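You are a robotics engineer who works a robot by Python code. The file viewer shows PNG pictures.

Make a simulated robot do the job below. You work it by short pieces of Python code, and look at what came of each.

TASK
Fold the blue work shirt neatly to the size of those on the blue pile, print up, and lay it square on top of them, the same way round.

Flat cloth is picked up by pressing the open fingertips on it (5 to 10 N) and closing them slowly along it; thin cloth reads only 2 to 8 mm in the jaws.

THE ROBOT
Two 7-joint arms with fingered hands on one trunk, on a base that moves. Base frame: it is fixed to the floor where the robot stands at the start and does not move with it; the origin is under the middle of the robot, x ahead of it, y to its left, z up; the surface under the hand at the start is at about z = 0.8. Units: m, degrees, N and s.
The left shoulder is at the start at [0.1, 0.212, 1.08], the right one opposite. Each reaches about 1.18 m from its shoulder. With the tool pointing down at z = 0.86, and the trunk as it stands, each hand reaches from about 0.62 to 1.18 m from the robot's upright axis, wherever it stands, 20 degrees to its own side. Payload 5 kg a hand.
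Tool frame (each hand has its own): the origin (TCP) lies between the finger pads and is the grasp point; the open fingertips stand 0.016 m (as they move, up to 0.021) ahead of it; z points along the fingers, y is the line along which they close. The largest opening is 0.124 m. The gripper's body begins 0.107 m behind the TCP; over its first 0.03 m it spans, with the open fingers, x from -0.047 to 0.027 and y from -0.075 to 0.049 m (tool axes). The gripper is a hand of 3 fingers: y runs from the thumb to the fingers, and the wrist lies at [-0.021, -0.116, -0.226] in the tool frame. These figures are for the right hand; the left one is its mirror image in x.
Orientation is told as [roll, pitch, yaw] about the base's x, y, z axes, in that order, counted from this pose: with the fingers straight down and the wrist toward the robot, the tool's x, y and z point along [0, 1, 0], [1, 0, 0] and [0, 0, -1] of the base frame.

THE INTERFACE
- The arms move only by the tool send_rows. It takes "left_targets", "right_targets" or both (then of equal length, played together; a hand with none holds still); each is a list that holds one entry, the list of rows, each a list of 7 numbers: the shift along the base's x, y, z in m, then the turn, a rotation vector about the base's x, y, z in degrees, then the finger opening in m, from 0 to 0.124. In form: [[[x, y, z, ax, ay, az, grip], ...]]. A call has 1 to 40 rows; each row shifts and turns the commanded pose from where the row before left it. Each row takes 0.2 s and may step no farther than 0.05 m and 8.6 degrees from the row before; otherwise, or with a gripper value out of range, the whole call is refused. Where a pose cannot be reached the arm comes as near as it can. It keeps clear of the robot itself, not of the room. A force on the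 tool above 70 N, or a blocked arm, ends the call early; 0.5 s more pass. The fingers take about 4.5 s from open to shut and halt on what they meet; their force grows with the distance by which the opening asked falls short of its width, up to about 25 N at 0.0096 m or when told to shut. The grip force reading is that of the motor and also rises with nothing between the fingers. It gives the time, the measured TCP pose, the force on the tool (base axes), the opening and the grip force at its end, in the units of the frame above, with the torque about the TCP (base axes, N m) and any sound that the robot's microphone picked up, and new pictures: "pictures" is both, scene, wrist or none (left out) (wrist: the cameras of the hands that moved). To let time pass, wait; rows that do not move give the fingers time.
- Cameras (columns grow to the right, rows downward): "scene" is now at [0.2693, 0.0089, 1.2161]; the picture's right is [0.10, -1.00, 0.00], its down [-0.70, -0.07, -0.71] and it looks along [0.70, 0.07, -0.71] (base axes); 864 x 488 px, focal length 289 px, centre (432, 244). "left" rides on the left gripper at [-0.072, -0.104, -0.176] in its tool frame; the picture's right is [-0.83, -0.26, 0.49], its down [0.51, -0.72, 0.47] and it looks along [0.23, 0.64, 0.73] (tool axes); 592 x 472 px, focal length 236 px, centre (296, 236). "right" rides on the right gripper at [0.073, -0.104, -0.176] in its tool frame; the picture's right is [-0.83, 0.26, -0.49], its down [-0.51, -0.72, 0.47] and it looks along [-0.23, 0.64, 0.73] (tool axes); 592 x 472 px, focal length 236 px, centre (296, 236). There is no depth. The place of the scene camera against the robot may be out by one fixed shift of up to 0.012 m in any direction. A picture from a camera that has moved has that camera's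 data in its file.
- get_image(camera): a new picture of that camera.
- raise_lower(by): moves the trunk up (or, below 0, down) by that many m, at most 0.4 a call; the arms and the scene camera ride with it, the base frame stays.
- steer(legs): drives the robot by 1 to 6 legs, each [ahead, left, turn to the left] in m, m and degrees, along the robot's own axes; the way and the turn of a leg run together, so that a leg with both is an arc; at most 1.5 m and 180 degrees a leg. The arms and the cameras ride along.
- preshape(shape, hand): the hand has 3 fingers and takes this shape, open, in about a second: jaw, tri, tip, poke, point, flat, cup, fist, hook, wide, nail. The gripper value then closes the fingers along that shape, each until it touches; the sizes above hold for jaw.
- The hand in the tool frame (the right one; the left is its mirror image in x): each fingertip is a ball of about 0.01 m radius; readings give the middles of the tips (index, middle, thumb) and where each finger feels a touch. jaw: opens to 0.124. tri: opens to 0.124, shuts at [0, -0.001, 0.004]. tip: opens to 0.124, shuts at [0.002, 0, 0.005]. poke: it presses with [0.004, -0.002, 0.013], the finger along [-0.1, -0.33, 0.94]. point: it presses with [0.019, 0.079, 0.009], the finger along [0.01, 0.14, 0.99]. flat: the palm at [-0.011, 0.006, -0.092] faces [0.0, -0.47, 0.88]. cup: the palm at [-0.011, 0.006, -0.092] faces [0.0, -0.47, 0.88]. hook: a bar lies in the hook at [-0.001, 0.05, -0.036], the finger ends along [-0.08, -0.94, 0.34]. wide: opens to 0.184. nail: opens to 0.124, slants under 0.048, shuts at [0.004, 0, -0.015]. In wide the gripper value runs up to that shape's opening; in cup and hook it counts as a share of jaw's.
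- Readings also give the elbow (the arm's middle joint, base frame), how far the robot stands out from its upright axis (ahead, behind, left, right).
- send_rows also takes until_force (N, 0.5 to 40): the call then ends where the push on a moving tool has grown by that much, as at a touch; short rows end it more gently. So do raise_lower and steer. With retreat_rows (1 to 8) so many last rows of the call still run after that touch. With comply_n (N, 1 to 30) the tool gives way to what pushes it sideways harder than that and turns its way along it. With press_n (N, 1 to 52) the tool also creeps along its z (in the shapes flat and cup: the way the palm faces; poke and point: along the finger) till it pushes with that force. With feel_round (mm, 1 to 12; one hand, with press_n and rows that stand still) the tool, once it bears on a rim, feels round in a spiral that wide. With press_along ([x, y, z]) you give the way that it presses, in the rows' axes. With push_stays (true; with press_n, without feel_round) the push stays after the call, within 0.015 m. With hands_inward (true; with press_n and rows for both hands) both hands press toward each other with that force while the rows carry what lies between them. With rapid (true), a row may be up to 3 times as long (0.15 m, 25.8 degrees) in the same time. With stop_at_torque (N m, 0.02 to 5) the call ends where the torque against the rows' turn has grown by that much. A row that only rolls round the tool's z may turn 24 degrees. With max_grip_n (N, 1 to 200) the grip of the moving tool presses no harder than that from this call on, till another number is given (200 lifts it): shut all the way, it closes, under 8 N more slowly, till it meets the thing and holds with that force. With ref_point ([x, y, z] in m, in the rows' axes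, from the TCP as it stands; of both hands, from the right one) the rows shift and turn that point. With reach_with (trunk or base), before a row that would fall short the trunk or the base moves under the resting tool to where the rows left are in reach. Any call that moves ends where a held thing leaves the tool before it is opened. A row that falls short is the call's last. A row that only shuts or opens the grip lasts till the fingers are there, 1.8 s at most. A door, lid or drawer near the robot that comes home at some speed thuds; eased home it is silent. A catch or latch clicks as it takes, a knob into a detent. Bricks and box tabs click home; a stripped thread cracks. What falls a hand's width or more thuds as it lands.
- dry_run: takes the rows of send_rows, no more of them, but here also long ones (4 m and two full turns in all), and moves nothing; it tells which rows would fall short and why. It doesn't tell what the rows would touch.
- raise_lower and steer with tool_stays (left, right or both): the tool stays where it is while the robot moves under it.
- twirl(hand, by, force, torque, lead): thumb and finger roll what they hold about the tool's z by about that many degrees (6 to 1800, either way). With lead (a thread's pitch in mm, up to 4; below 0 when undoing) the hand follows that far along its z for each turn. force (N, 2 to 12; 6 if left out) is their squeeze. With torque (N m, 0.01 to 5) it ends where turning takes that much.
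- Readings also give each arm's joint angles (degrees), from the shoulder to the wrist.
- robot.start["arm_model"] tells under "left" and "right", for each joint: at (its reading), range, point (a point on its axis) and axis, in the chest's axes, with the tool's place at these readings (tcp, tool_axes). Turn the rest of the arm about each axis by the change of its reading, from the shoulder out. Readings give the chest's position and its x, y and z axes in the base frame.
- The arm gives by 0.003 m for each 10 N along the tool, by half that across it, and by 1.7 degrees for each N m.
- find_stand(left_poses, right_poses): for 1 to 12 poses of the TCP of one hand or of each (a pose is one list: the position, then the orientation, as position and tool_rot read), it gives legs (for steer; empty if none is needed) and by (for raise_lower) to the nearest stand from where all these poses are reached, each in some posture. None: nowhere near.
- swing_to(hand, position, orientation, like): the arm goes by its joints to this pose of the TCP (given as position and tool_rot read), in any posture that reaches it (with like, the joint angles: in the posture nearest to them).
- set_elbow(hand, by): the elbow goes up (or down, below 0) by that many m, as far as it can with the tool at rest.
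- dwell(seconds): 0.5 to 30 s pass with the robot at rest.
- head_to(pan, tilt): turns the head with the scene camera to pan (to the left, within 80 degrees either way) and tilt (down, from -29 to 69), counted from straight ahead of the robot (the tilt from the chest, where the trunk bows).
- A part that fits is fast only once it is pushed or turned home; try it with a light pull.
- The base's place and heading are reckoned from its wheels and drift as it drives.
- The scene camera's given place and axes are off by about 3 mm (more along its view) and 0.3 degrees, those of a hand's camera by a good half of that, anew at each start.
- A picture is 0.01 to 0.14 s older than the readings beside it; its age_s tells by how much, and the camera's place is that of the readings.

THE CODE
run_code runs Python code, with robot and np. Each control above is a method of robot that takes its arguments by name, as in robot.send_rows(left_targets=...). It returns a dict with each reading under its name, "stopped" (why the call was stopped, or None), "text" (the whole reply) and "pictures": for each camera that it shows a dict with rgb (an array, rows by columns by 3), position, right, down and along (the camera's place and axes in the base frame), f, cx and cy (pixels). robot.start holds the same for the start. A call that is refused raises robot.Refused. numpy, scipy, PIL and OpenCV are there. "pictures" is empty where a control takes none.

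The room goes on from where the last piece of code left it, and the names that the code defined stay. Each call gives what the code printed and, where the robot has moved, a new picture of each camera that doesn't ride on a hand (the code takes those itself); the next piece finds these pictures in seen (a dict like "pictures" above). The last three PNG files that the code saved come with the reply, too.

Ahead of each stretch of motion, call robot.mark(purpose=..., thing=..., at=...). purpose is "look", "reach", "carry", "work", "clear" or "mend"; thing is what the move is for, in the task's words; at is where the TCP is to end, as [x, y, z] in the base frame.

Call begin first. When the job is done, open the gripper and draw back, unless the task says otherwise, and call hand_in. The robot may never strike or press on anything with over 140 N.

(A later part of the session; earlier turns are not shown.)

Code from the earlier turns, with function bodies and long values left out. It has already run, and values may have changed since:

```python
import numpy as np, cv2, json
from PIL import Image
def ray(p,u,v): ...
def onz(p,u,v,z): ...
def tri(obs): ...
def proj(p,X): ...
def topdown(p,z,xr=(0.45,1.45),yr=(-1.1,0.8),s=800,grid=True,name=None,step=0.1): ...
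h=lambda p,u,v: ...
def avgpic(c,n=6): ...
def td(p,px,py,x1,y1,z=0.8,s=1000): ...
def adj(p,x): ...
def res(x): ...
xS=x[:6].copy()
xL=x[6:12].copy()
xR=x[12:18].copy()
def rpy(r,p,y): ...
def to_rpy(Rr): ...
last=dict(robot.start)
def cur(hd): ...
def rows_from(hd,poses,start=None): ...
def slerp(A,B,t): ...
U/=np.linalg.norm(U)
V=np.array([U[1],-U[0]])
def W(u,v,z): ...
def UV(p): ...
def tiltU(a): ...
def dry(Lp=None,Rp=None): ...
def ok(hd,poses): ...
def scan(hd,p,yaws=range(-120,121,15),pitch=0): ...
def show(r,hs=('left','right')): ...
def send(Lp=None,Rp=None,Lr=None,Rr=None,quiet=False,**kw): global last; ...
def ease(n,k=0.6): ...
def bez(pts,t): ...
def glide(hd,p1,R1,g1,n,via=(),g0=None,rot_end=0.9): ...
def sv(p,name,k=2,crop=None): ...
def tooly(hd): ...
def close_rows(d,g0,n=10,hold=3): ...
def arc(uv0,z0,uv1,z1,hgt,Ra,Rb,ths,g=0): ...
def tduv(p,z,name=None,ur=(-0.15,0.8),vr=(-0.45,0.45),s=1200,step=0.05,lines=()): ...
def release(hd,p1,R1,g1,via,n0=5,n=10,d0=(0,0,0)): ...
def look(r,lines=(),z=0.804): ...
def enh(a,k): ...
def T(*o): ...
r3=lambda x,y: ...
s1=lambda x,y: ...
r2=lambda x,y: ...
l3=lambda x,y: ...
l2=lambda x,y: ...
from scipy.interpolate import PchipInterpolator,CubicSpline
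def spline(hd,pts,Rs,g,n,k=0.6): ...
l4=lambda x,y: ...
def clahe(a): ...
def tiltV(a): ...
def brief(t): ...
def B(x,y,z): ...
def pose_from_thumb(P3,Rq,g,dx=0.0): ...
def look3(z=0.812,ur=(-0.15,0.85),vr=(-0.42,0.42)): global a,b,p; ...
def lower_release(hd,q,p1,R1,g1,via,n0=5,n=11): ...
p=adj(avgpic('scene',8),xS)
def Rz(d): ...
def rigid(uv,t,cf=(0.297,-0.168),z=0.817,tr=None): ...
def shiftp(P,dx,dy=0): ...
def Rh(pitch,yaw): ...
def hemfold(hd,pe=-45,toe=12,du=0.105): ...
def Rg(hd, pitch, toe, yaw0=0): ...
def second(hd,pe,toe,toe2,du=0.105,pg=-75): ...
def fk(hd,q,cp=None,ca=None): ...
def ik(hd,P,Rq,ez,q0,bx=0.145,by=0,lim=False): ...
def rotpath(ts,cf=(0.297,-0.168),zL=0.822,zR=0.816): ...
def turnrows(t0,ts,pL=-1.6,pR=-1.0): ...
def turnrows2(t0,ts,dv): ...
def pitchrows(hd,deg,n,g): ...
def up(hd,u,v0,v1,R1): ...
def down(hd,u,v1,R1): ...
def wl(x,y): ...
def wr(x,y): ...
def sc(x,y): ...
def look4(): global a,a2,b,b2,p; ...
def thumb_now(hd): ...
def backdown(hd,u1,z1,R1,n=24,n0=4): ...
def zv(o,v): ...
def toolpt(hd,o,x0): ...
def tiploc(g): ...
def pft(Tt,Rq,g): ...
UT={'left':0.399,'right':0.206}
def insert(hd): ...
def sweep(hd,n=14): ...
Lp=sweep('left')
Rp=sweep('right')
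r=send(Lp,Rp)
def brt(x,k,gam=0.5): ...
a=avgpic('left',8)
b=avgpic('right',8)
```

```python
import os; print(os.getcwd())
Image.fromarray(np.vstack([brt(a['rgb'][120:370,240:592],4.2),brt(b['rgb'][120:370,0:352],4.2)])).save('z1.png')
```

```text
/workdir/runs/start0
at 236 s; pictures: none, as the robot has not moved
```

View /workdir/runs/start0/z1.png

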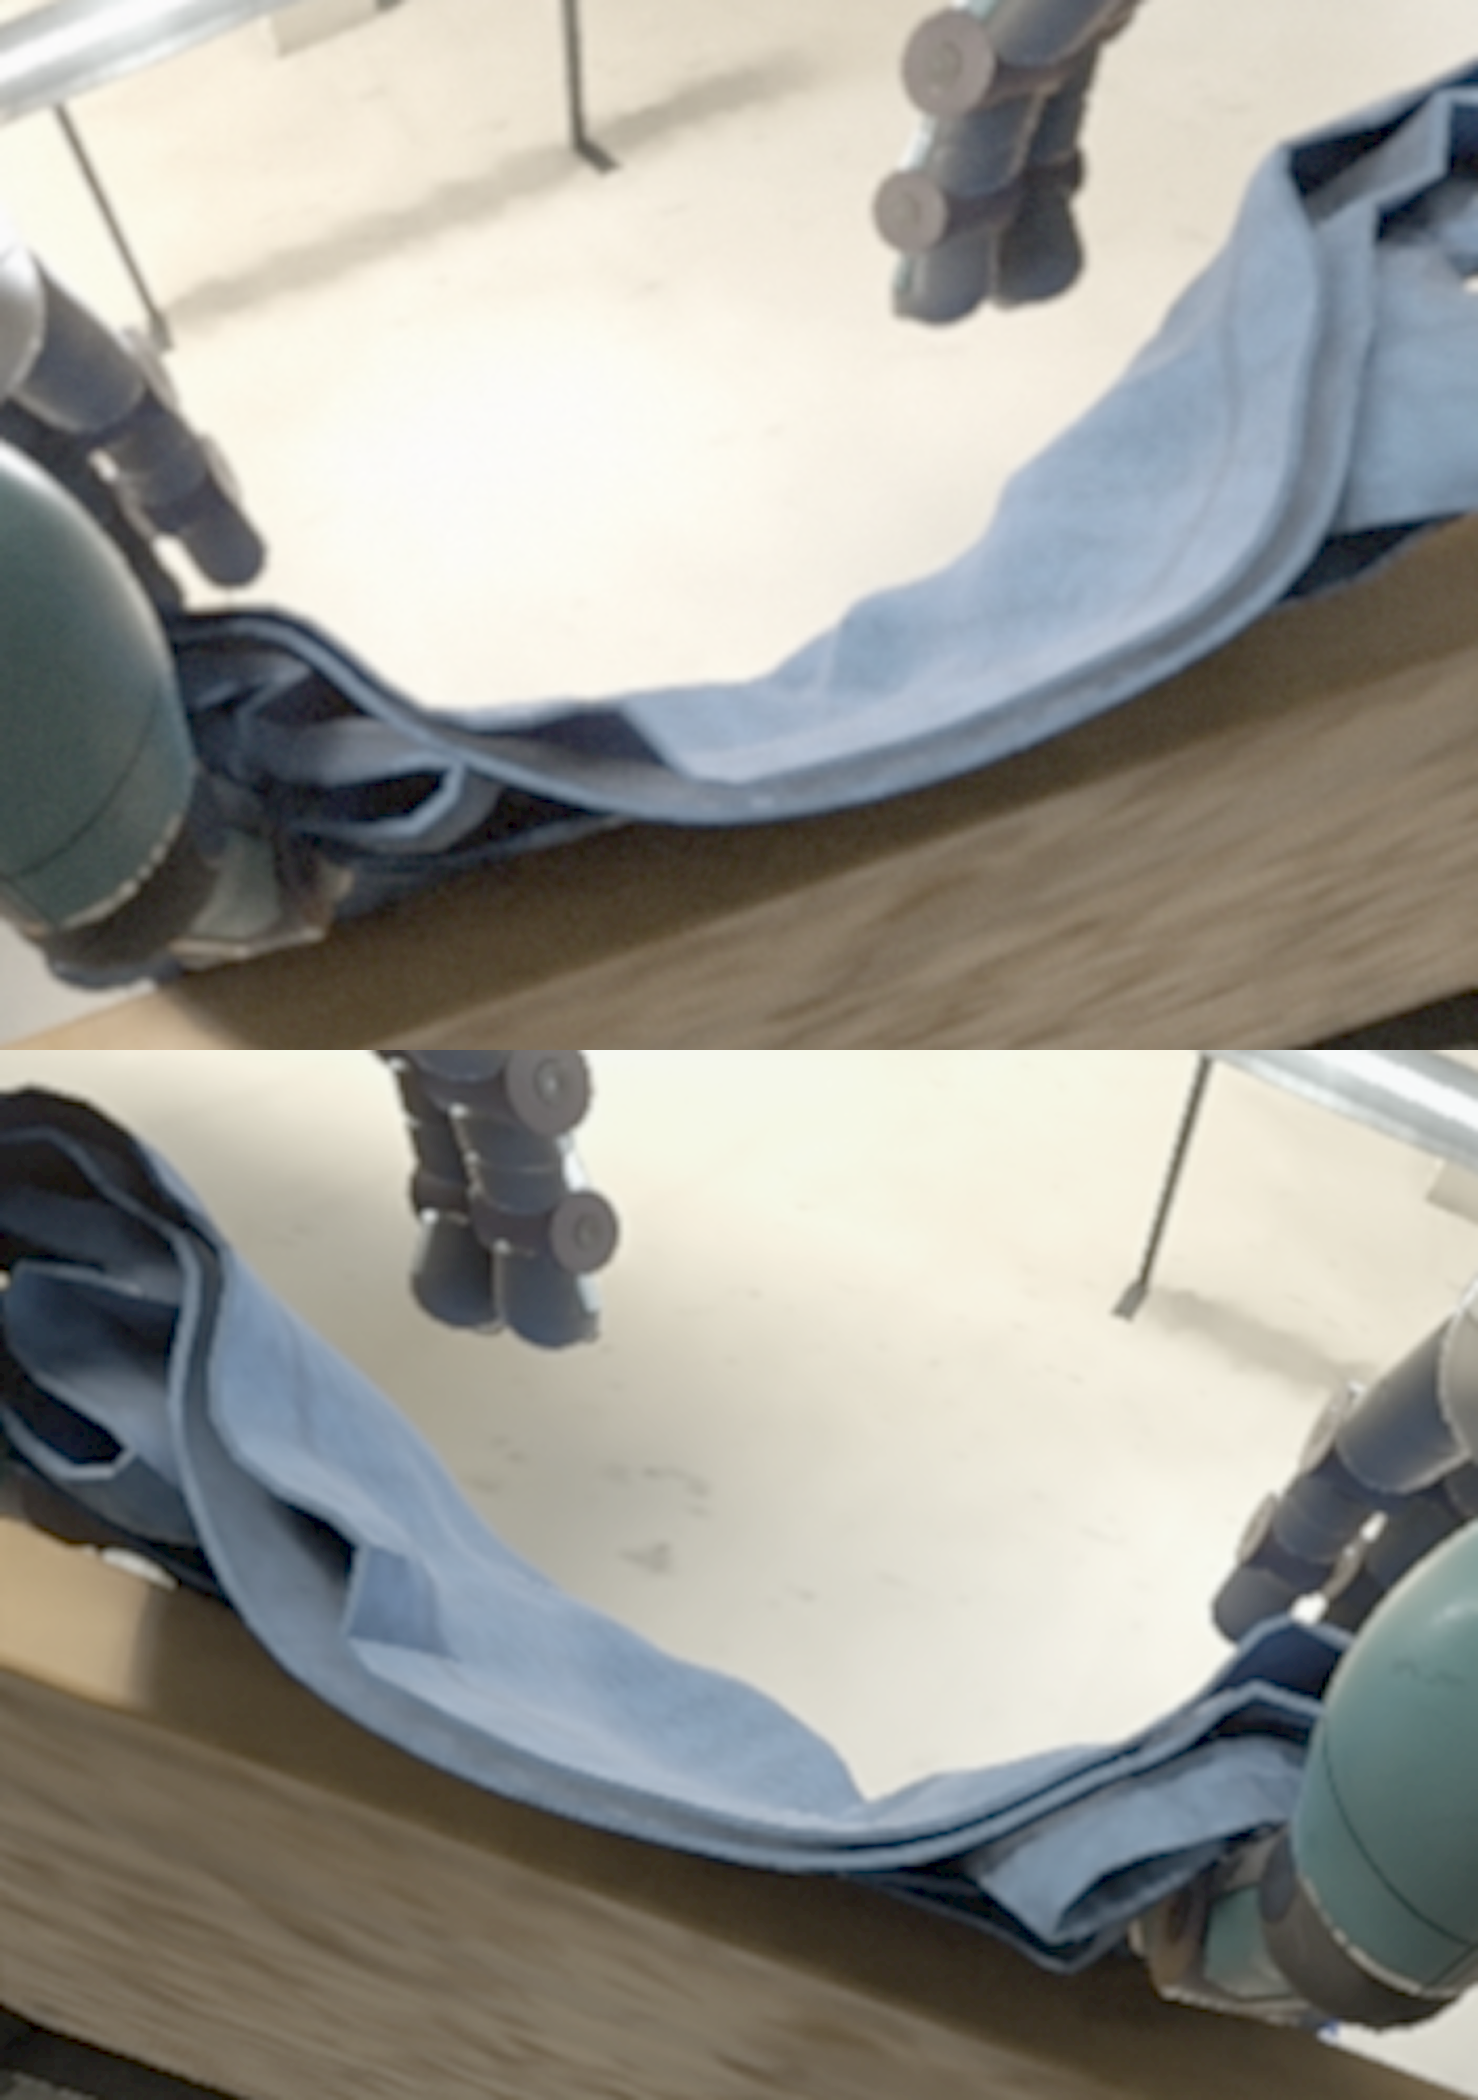

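```python
def clamp(hd,n=10):
    u=UT[hd]; out=[]
    for i in range(1,n+1):
        t=i/n; g=0.05*(1-t); Rq=Rg(hd,-95+5*t,14,0)
        out.append((pft(W(u,-0.426,0.789+0.005*t),Rq,max(g+0.004,0.010)),Rq,g))
    return out+[out[-1]]*4
Lp=clamp('left'); Rp=clamp('right')
robot.mark(purpose="reach",thing="blue work shirt (grip all layers at the shoulders)",at=[float(x) for x in Rp[-1][0]])
r=send(Lp,Rp)
print([l for l in r['text'].split('\n') if 'touch' in l])
for hd in('left','right'): t=thumb_now(hd); print(hd,UV(t).round(3),t[2].round(3))
look4()
```

```text
t 239.0 stopped None
left [0.5501, 0.125, 0.8093] uv [ 0.3996 -0.43  ] [-23.4, -89.9, 5.8] F [-3.7, -4.0, -1.3] open 0.0 ff 24.8 tips [[-0.0108, 0.0072, 0.0064], [0.0163, 0.0072, 0.0053], [-0.001, -0.0165, 0.0039]]
right [0.539, -0.0684, 0.8093] uv [ 0.2059 -0.4298] [-48.3, -89.7, 59.2] F [0.3, 1.5, 1.2] open 0.0 ff 24.7 tips [[0.0111, 0.0056, 0.0057], [-0.0157, 0.0079, 0.0064], [0.0007, -0.0154, 0.005]]
[]
left [ 0.398 -0.427] 0.793
right [ 0.208 -0.425] 0.794
at 239 s; pictures: scene, s.png, t.png, w.png
```

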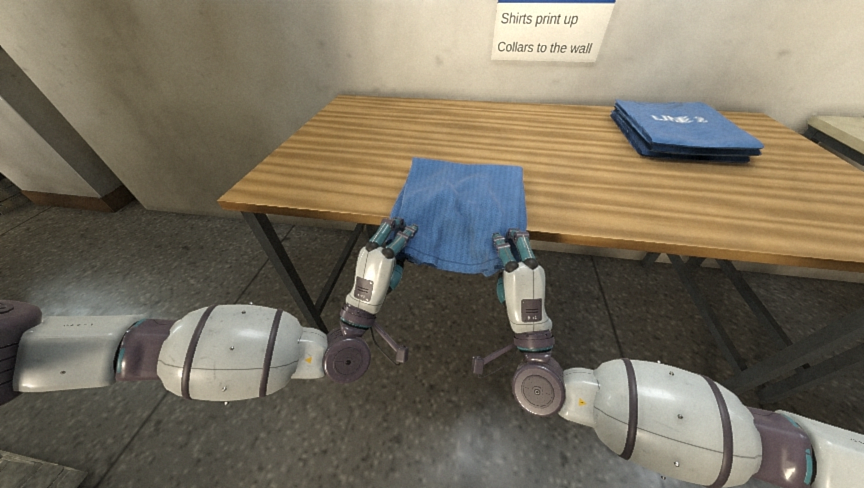

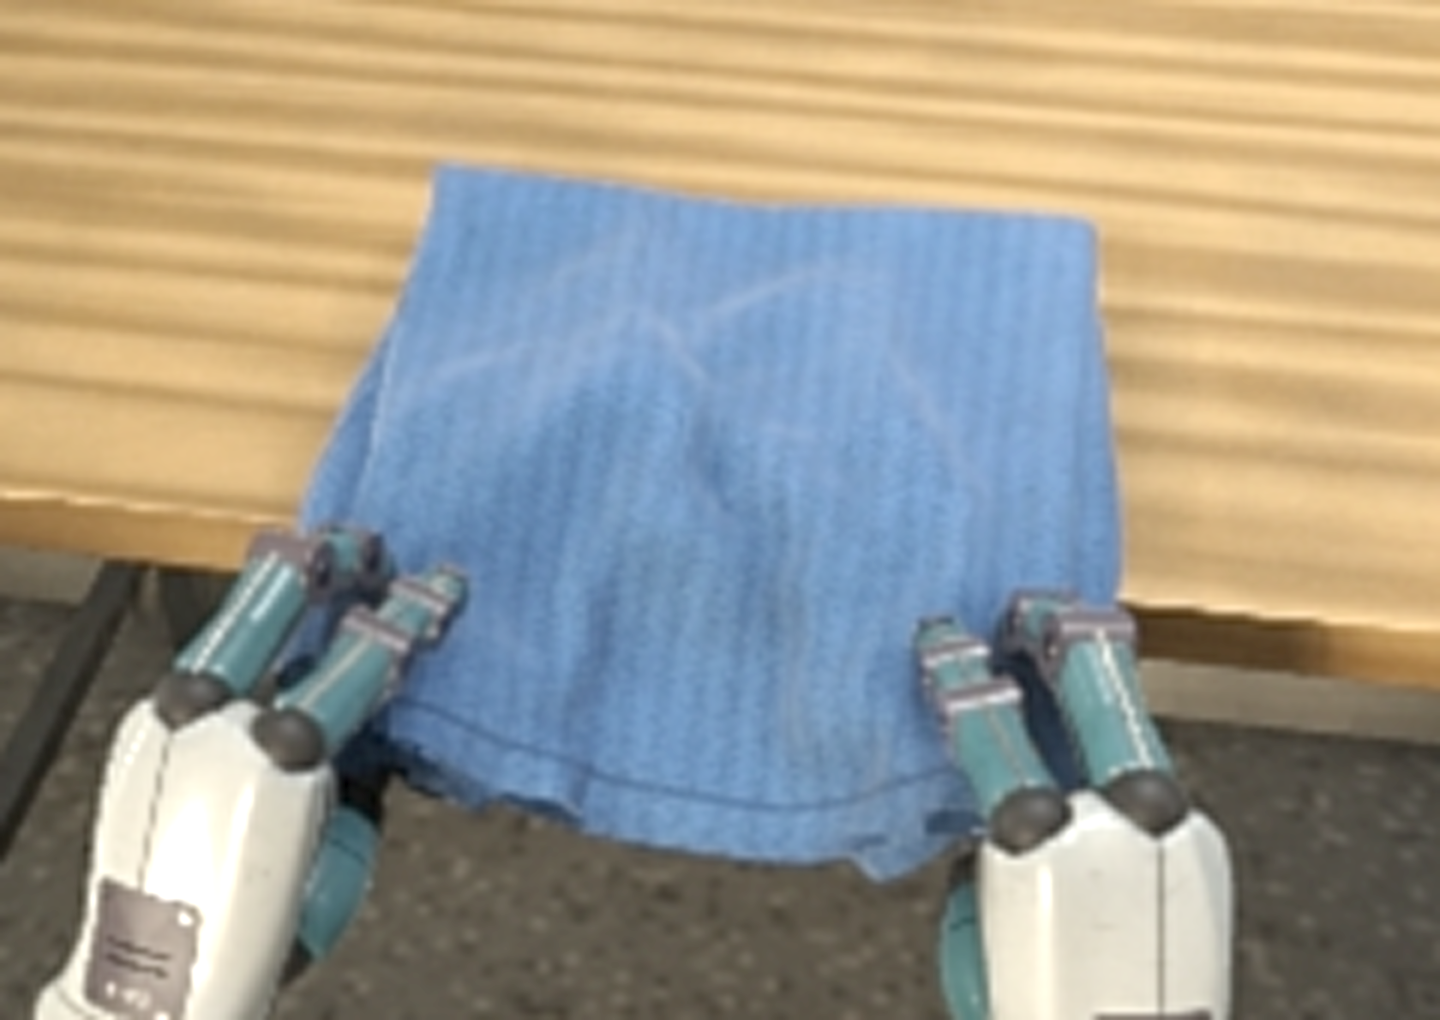

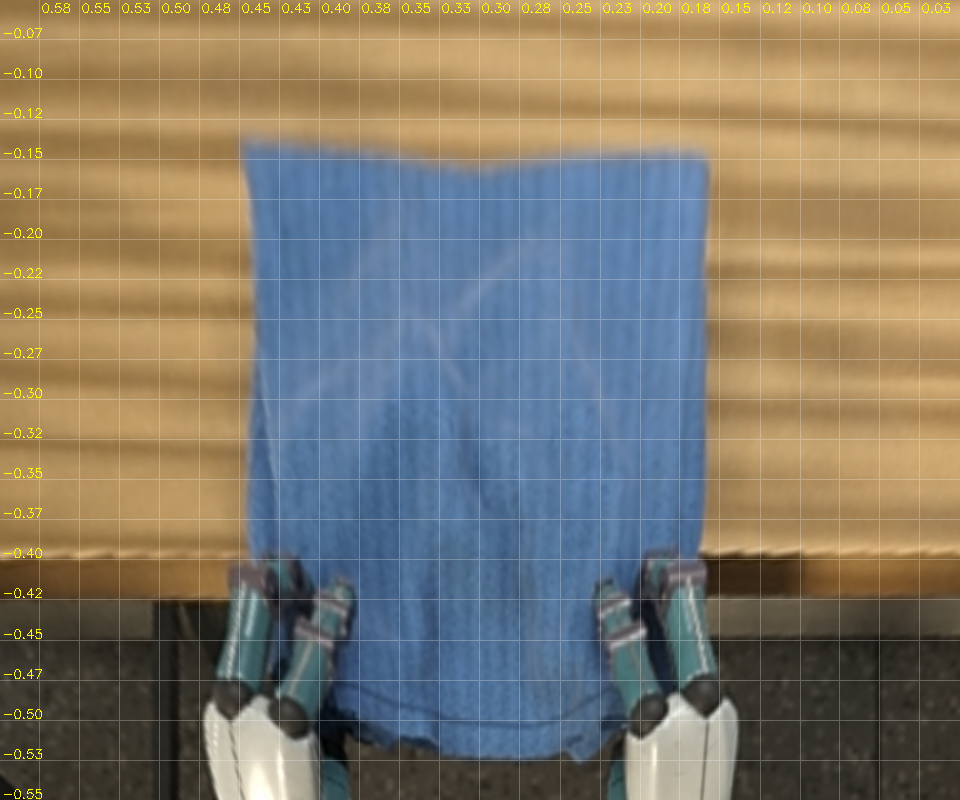

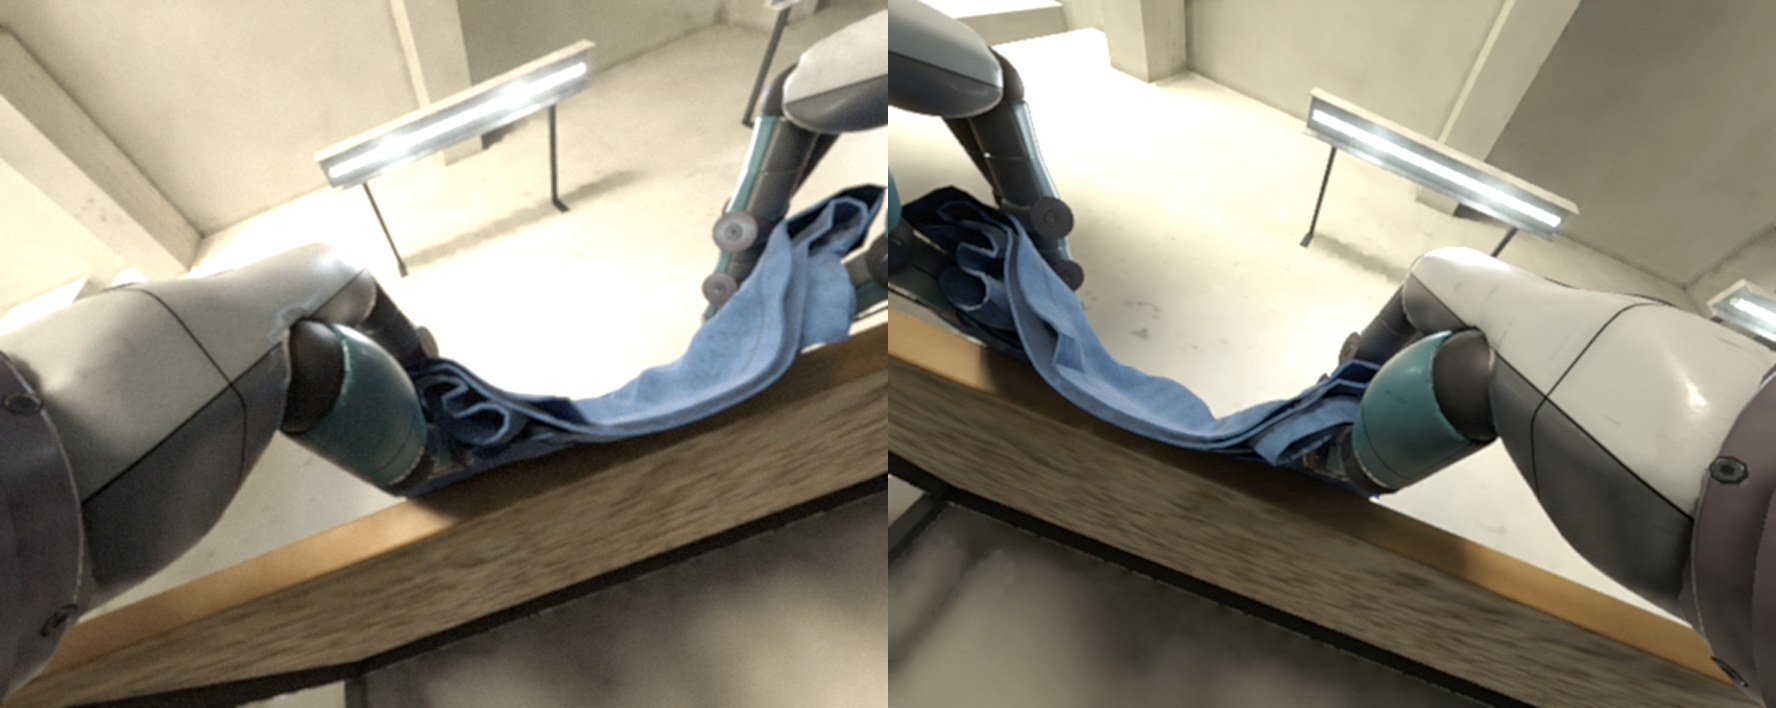

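```python
for nm,px in (('foot R1',(708,401)),('foot R2',(760,401)),('foot L',(327,344))):
    print(nm,onz(p,px[0],px[1],0.0).round(3))
print('table right edge',UV(onz(p,765,112,0.8)).round(3),UV(onz(p,862,174,0.8)).round(3))
UC=-0.32; DU=0.097; H=0.285
def laypath(hd,pe=35,toe=14,v0=-0.025,ztop=0.853):
    sg=1 if hd=='left' else -1; u=UC+sg*DU
    pts=[(0,H+0.035,-12),(0,H+0.01,-8),(0.03,H-0.008,-3),(0.08,H-0.045,5),(0.15,H-0.115,pe*0.5),(0.22,H-0.19,pe*0.8),(0.265,0.05,pe),(0.277,0.024,pe)]
    P=[(W(u,v0+a_,ztop+h_),Rg(hd,pt,toe,0),0) for a_,h_,pt in pts]
    P.append((W(u+sg*0.03,v0+0.32,ztop+0.05),Rg(hd,15,toe,0),0.03))
    return P
def liftpath(hd):
    u=UV(cur(hd)[0])[0]
    return [(W(u,-0.41,0.85),Rg(hd,-80,14,0),0),(W(u,-0.34,0.93),Rg(hd,-60,14,0),0),(W(u,-0.24,1.03),Rg(hd,-35,14,0),0),(W(u,-0.17,1.11),Rg(hd,-18,14,0),0),(W(u,-0.16,1.175),Rg(hd,-12,14,0),0)]
bx0,by0=last['robot x, y, heading'][:2]
for bx in (0.16,0.20,0.24):
    for pe in (30,40):
        by=-0.58
        t=dry(liftpath('left')+shiftp(laypath('left',pe),bx-bx0,by-by0),liftpath('right')+shiftp(laypath('right',pe),bx-bx0,by-by0))
        print(bx,pe,brief(t))
```

```text
foot R1 [ 0.588 -0.968  0.   ]
foot R2 [ 0.607 -1.162  0.   ]
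foot L [0.665 0.562 0.   ]
table right edge [-0.724  0.397] [-0.706 -0.025]
0.16 30 ['left hand would fall short: row 12, 13, 14 (row 12: the arm is stretched; short by 0.016 m and 2.0 degrees; the last pose is in reach with the trunk moved by -0.05 m; wit']
0.16 40 ['left hand would fall short: row 12, 13, 14 (row 12: the arm is stretched; short by 0.051 m and 6.0 degrees; the last pose is in reach with the trunk moved by -0.05 m; wit', 'right hand would fall short: row 12, 13, 14 (row 12: the arm is stretched; short by 0.028 m and 4.0 degrees; another posture of the arm reaches the last pose; with reach_']
0.2 30 ['every row is in reach']
0.2 40 ['left hand would fall short: row 12, 13, 14 (row 12: the arm is stretched; short by 0.016 m and 2.0 degrees; another posture of the arm reaches the last pose; with reach_w']
0.24 30 ['every row is in reach']
0.24 40 ['every row is in reach']
at 239 s; pictures: scene
```

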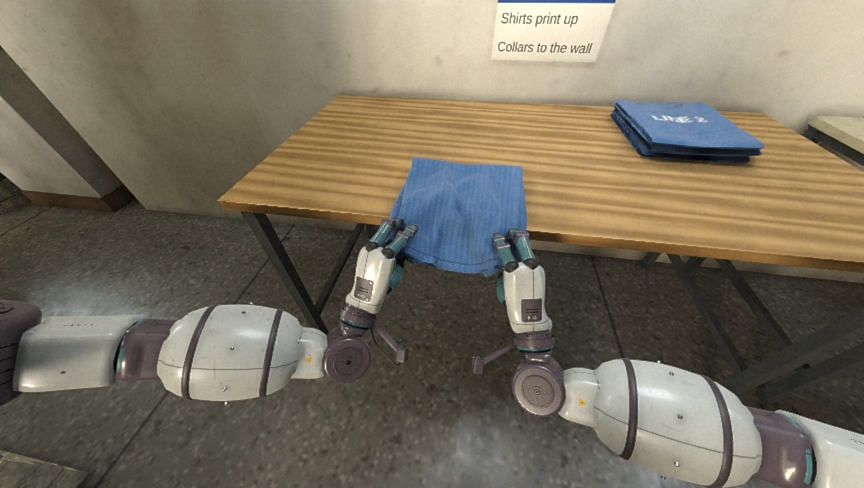

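```python
def lift(hd):
    u=UV(cur(hd)[0])[0]
    pts=[W(u,-0.418,0.845),W(u,-0.345,0.925),W(u,-0.245,1.03),W(u,-0.175,1.11),W(u,-0.16,1.18)]
    Rs=[Rg(hd,a_,14,0) for a_ in(-82,-62,-40,-25,-15)]
    return spline(hd,pts,Rs,0,24)
Lp=lift('left'); Rp=lift('right')
print(brief(dry(Lp,Rp)))
robot.mark(purpose="carry",thing="folded blue work shirt (to the blue pile)",at=[float(x) for x in W(UC-DU,0.252,0.877)])
r=send(Lp,Rp)
print(r['left_joint angles'],r['right_joint angles'],r['left_elbow'],r['right_elbow'])
p=adj(avgpic('scene',6),xS); sv(p,'s2.png',2)
a=avgpic('left',3); b=avgpic('right',3)
Image.fromarray(np.hstack([enh(a['rgb'],1.5),enh(b['rgb'],1.5)])).save('w2.png')
```

```text
['every row is in reach']
t 245.1 stopped None
left [0.8192, 0.1093, 1.1799] uv [ 0.3997 -0.1605] [-13.7, -14.9, -3.8] F [-1.5, -0.7, -0.8] open 0.0 ff 25.5 tips [[-0.0106, 0.0052, 0.0061], [0.0163, 0.0072, 0.0053], [-0.0001, -0.0154, 0.0054]]
right [0.8082, -0.0845, 1.1796] uv [ 0.2055 -0.1601] [13.9, -15.0, -3.4] F [0.9, 0.2, -1.1] open 0.0 ff 24.9 tips [[0.0113, 0.0049, 0.0057], [-0.0152, 0.0066, 0.0048], [0.0001, -0.0156, 0.0052]]
[151.8, 35.7, -95.0, 79.7, 81.7, -56.0, 49.6] [133.4, 33.2, -64.8, 83.9, 59.0, -76.8, 54.1] [0.331, 0.4731, 1.2459] [0.3759, -0.435, 1.1391]
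at 246 s; pictures: scene, s2.png, w2.png
```

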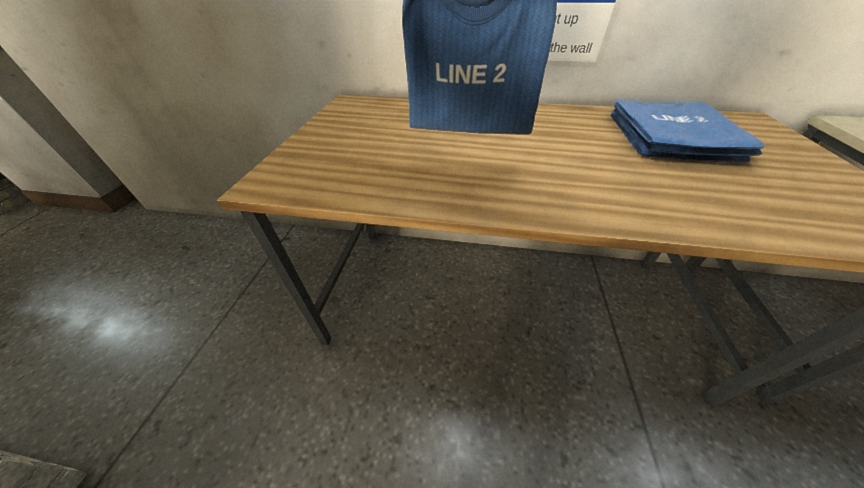

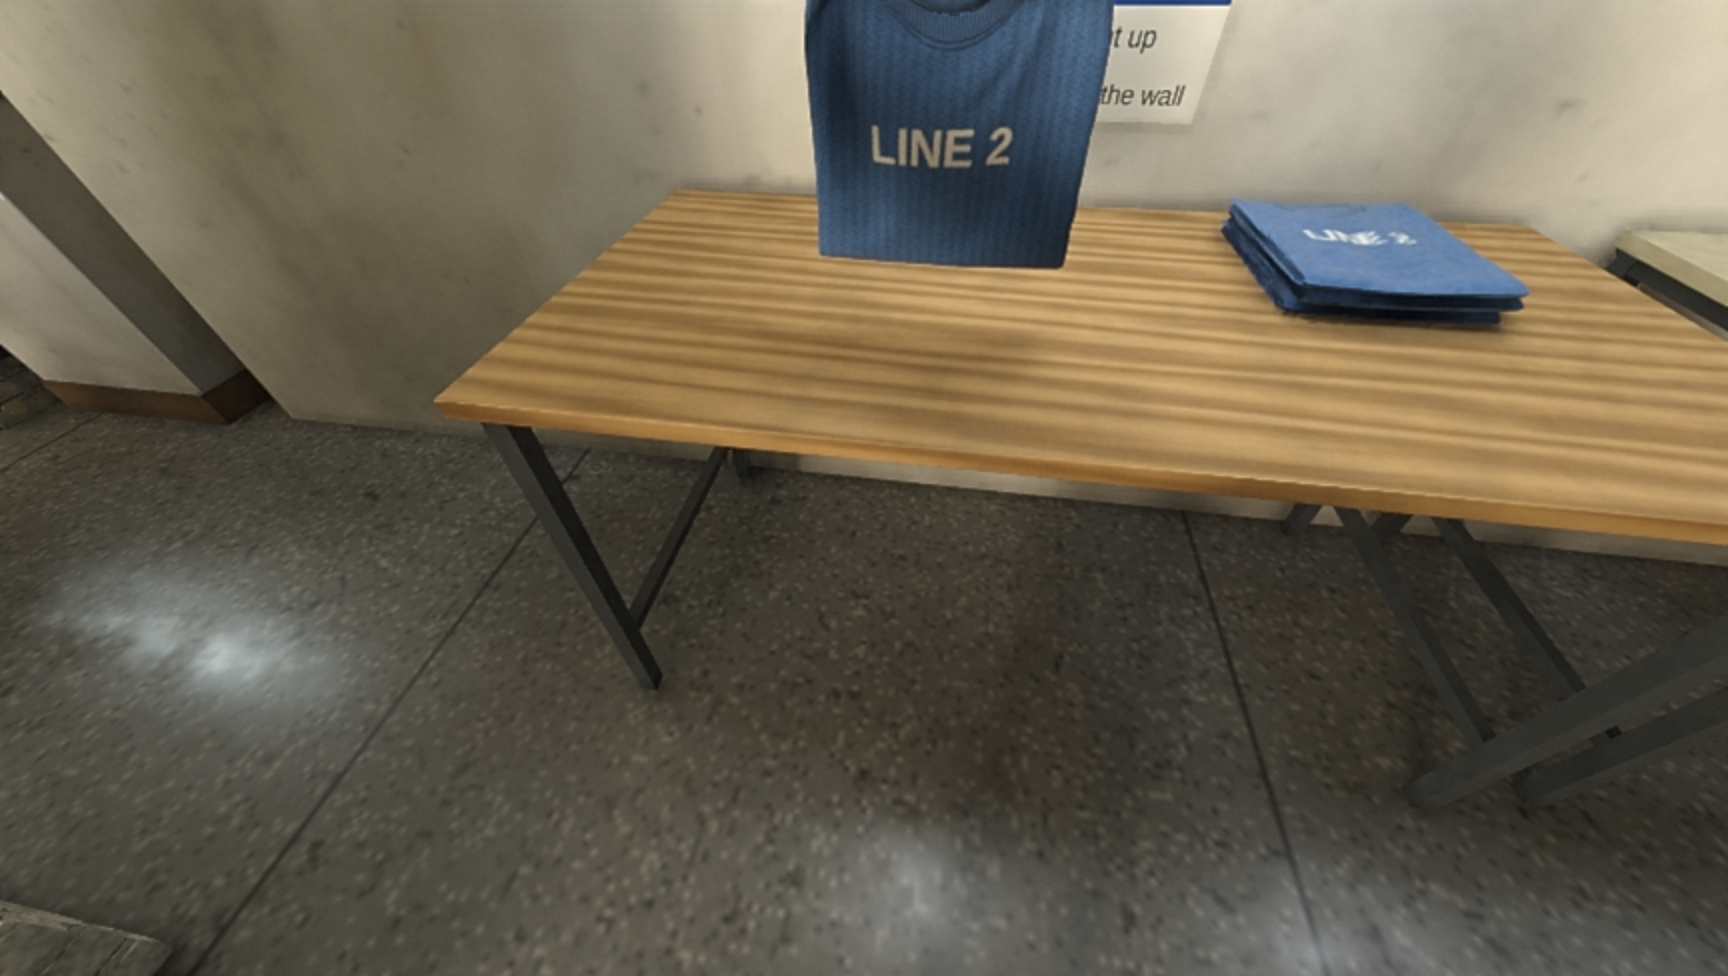

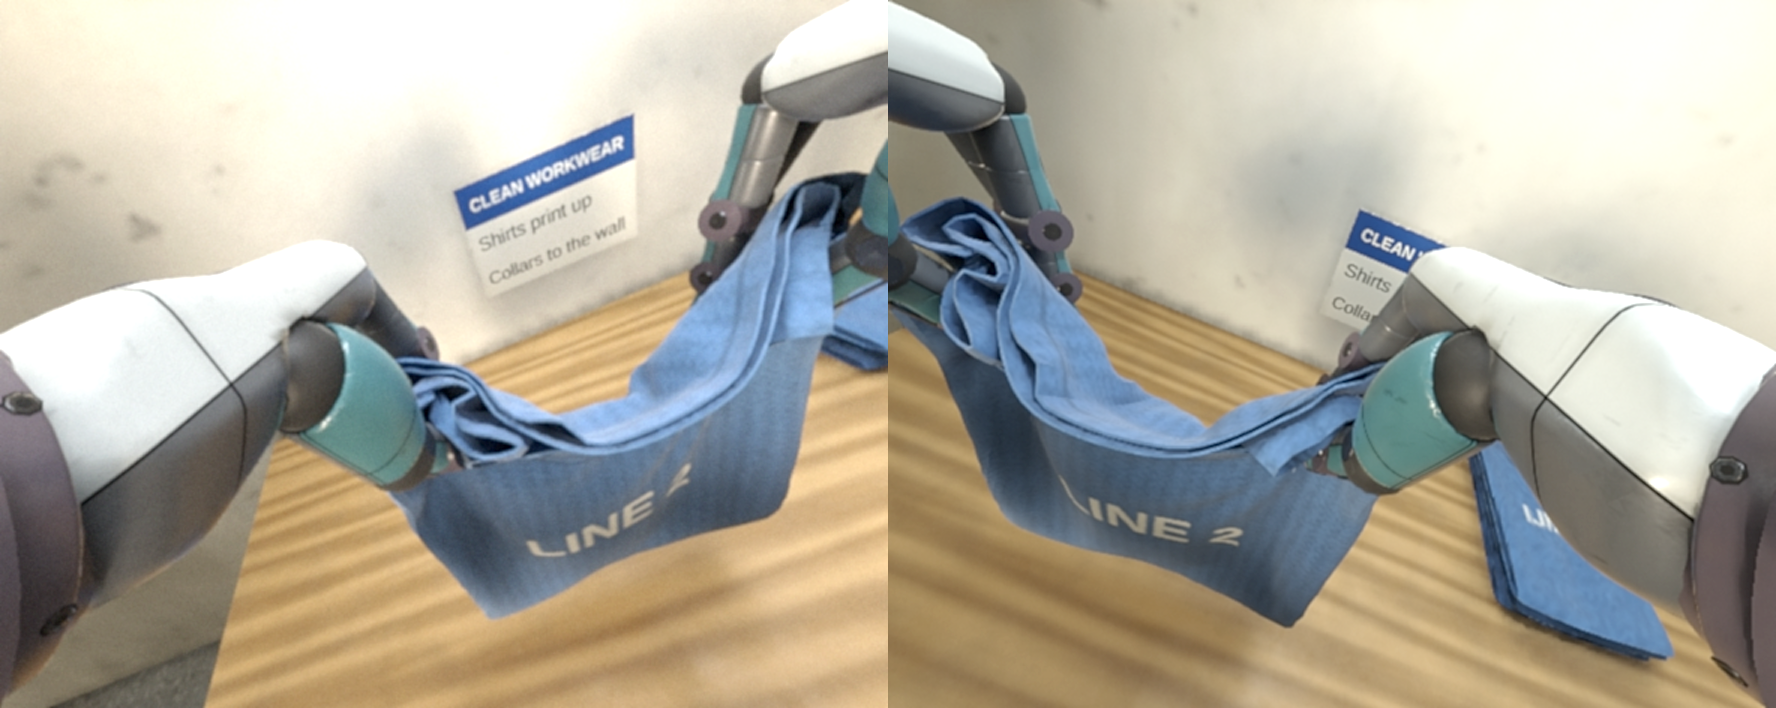

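```python
a2=adj(a,xL); b2=adj(b,xR)
print('BL',T(wl(492,618),wr(1001,511),sc(820,255)))
print('BR',T(wl(781,508),wr(1292,627),sc(1063,267)))
d=-0.623*U+0.13*V; print(d)
robot.mark(purpose="carry",thing="folded blue work shirt (to the blue pile)",at=[float(x) for x in W(UC-DU,0.252,0.877)])
r=robot.steer(legs=[[float(d[0]),float(d[1]),0]]); last.update(r); show(r,['left','right']); print(r['robot x, y, heading'])
def look5(tag):
    global p,a,b,a2,b2
    p=adj(avgpic('scene',6),xS); sv(p,f's{tag}.png',2)
    a=avgpic('left',3); b=avgpic('right',3); a2=adj(a,xL); b2=adj(b,xR)
    tduv(p,0.85,f't{tag}.png',ur=(-0.56,-0.08),vr=(-0.14,0.40),s=1800,step=0.025)
    Image.fromarray(np.hstack([enh(a['rgb'],1.5),enh(b['rgb'],1.5)])).save(f'w{tag}.png')
look5('3')
```

```text
BL (array([ 0.447, -0.171]), np.float64(0.918), [0.0032, 0.0082, 0.0053])
BR (array([ 0.153, -0.176]), np.float64(0.923), [0.0066, 0.0018, 0.0066])
[ 0.0933 -0.6295]
t 251.5 stopped None
left [0.9123, -0.5017, 1.1793] uv [-0.2048 -0.0318] [-13.6, -14.9, -3.3] F [-0.9, -1.3, -0.3] open 0.0 ff 25.0 tips [[-0.0106, 0.0052, 0.0061], [0.0163, 0.0072, 0.0053], [-0.0001, -0.0154, 0.0054]]
right [0.9034, -0.6956, 1.1789] uv [-0.3989 -0.0293] [14.0, -15.0, -2.9] F [0.5, 0.5, -0.6] open 0.0 ff 25.0 tips [[0.0113, 0.0049, 0.0057], [-0.0152, 0.0066, 0.0048], [0.0001, -0.0156, 0.0052]]
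[-0.0443, -0.6081, 0.6]
at 252 s; pictures: scene, s3.png, t3.png, w3.png
```

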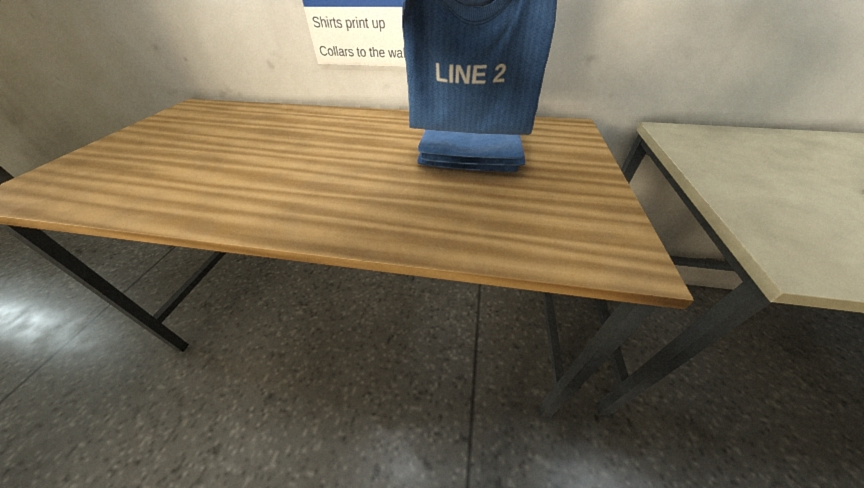

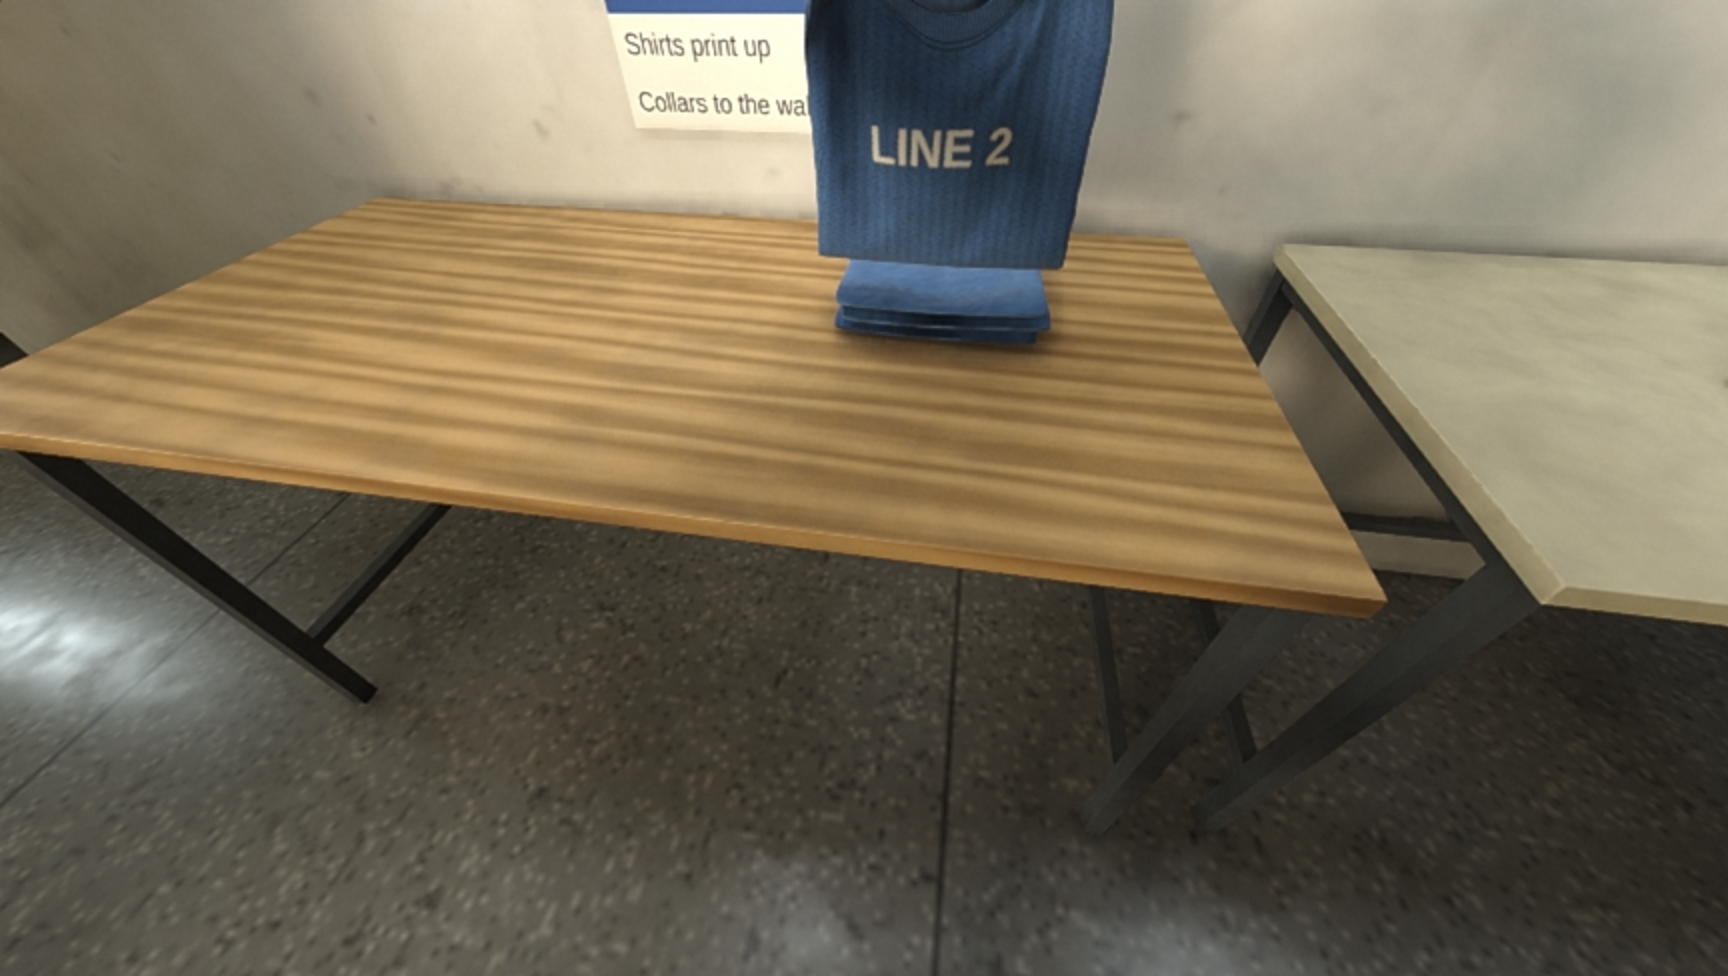

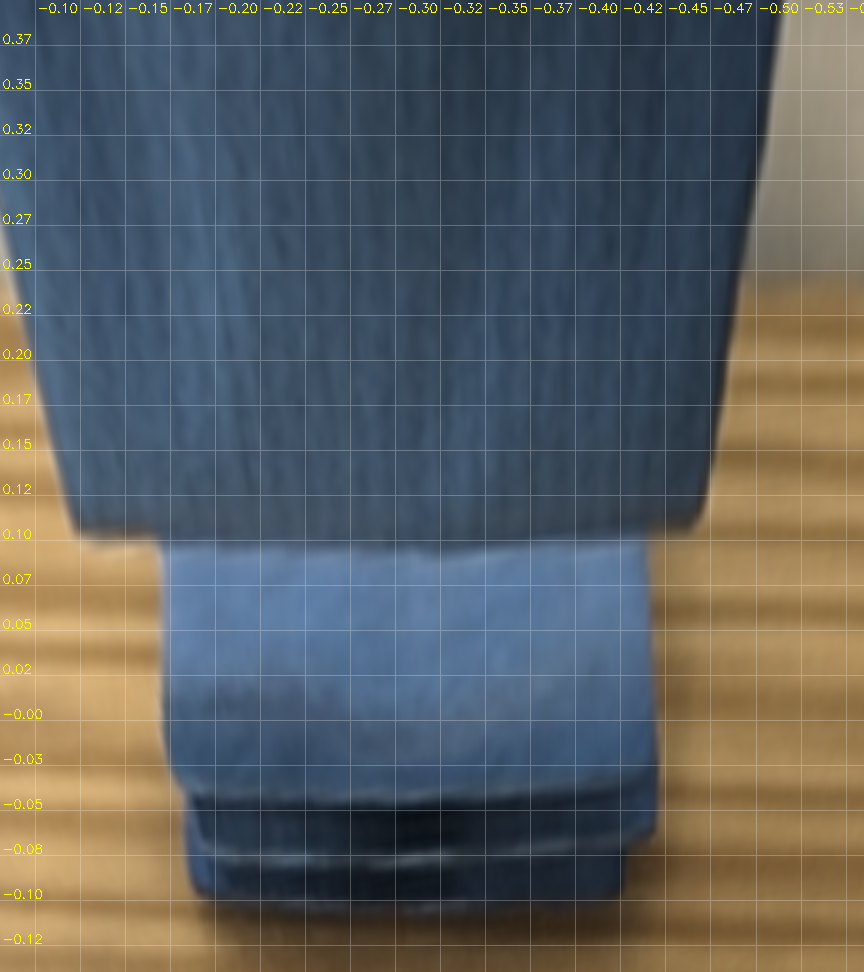

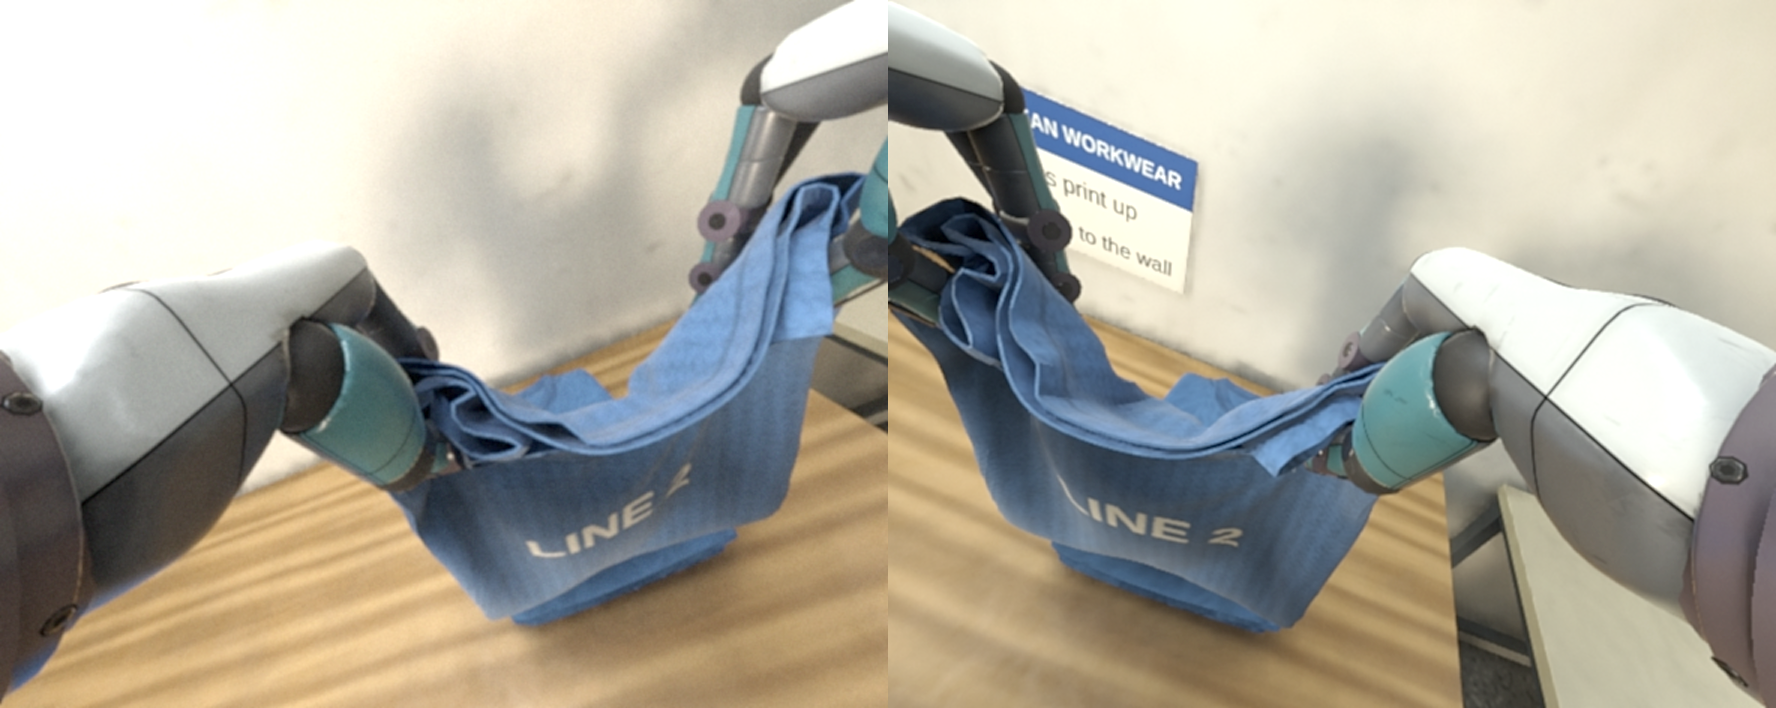

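```python
print('front edge',UV(onz(p,50,222.3,0.8)).round(3),UV(onz(p,692.5,300.5,0.8)).round(3),'far right',UV(onz(p,593,120,0.8)).round(3))
r=robot.steer(legs=[[0.28,-0.012,0]],tool_stays='both'); last.update(r); show(r,['left','right']); print(r['robot x, y, heading'],r['stands out'])
print(r['left_joint angles'],r['right_joint angles'],r['left_elbow'],r['right_elbow'])
look5('4')
```

```text
front edge [ 0.587 -0.382] [-0.708 -0.377] far right [-0.707  0.371]
t 258.7 stopped None
left [0.9075, -0.4997, 1.1799] uv [-0.2031 -0.0367] [-13.8, -15.0, -3.3] F [-1.3, -0.6, -0.6] open 0.0 ff 25.2 tips [[-0.0106, 0.0052, 0.0061], [0.0163, 0.0072, 0.0053], [-0.0001, -0.0154, 0.0054]]
right [0.8984, -0.6938, 1.1796] uv [-0.3974 -0.0344] [14.0, -15.1, -3.0] F [0.3, 0.0, -0.7] open 0.0 ff 24.7 tips [[0.0113, 0.0049, 0.0057], [-0.0152, 0.0066, 0.0048], [0.0001, -0.0156, 0.0052]]
[0.2286, -0.6162, 0.7] [0.73, 0.3, 0.66, 0.63]
[163.0, 55.8, -92.6, 122.9, 79.3, -68.6, 73.0] [135.4, 46.4, -58.5, 125.1, 66.9, -95.6, 78.4] [0.5649, -0.0251, 1.25] [0.6819, -1.148, 1.1461]
at 259 s; pictures: scene, s4.png, t4.png, w4.png
```

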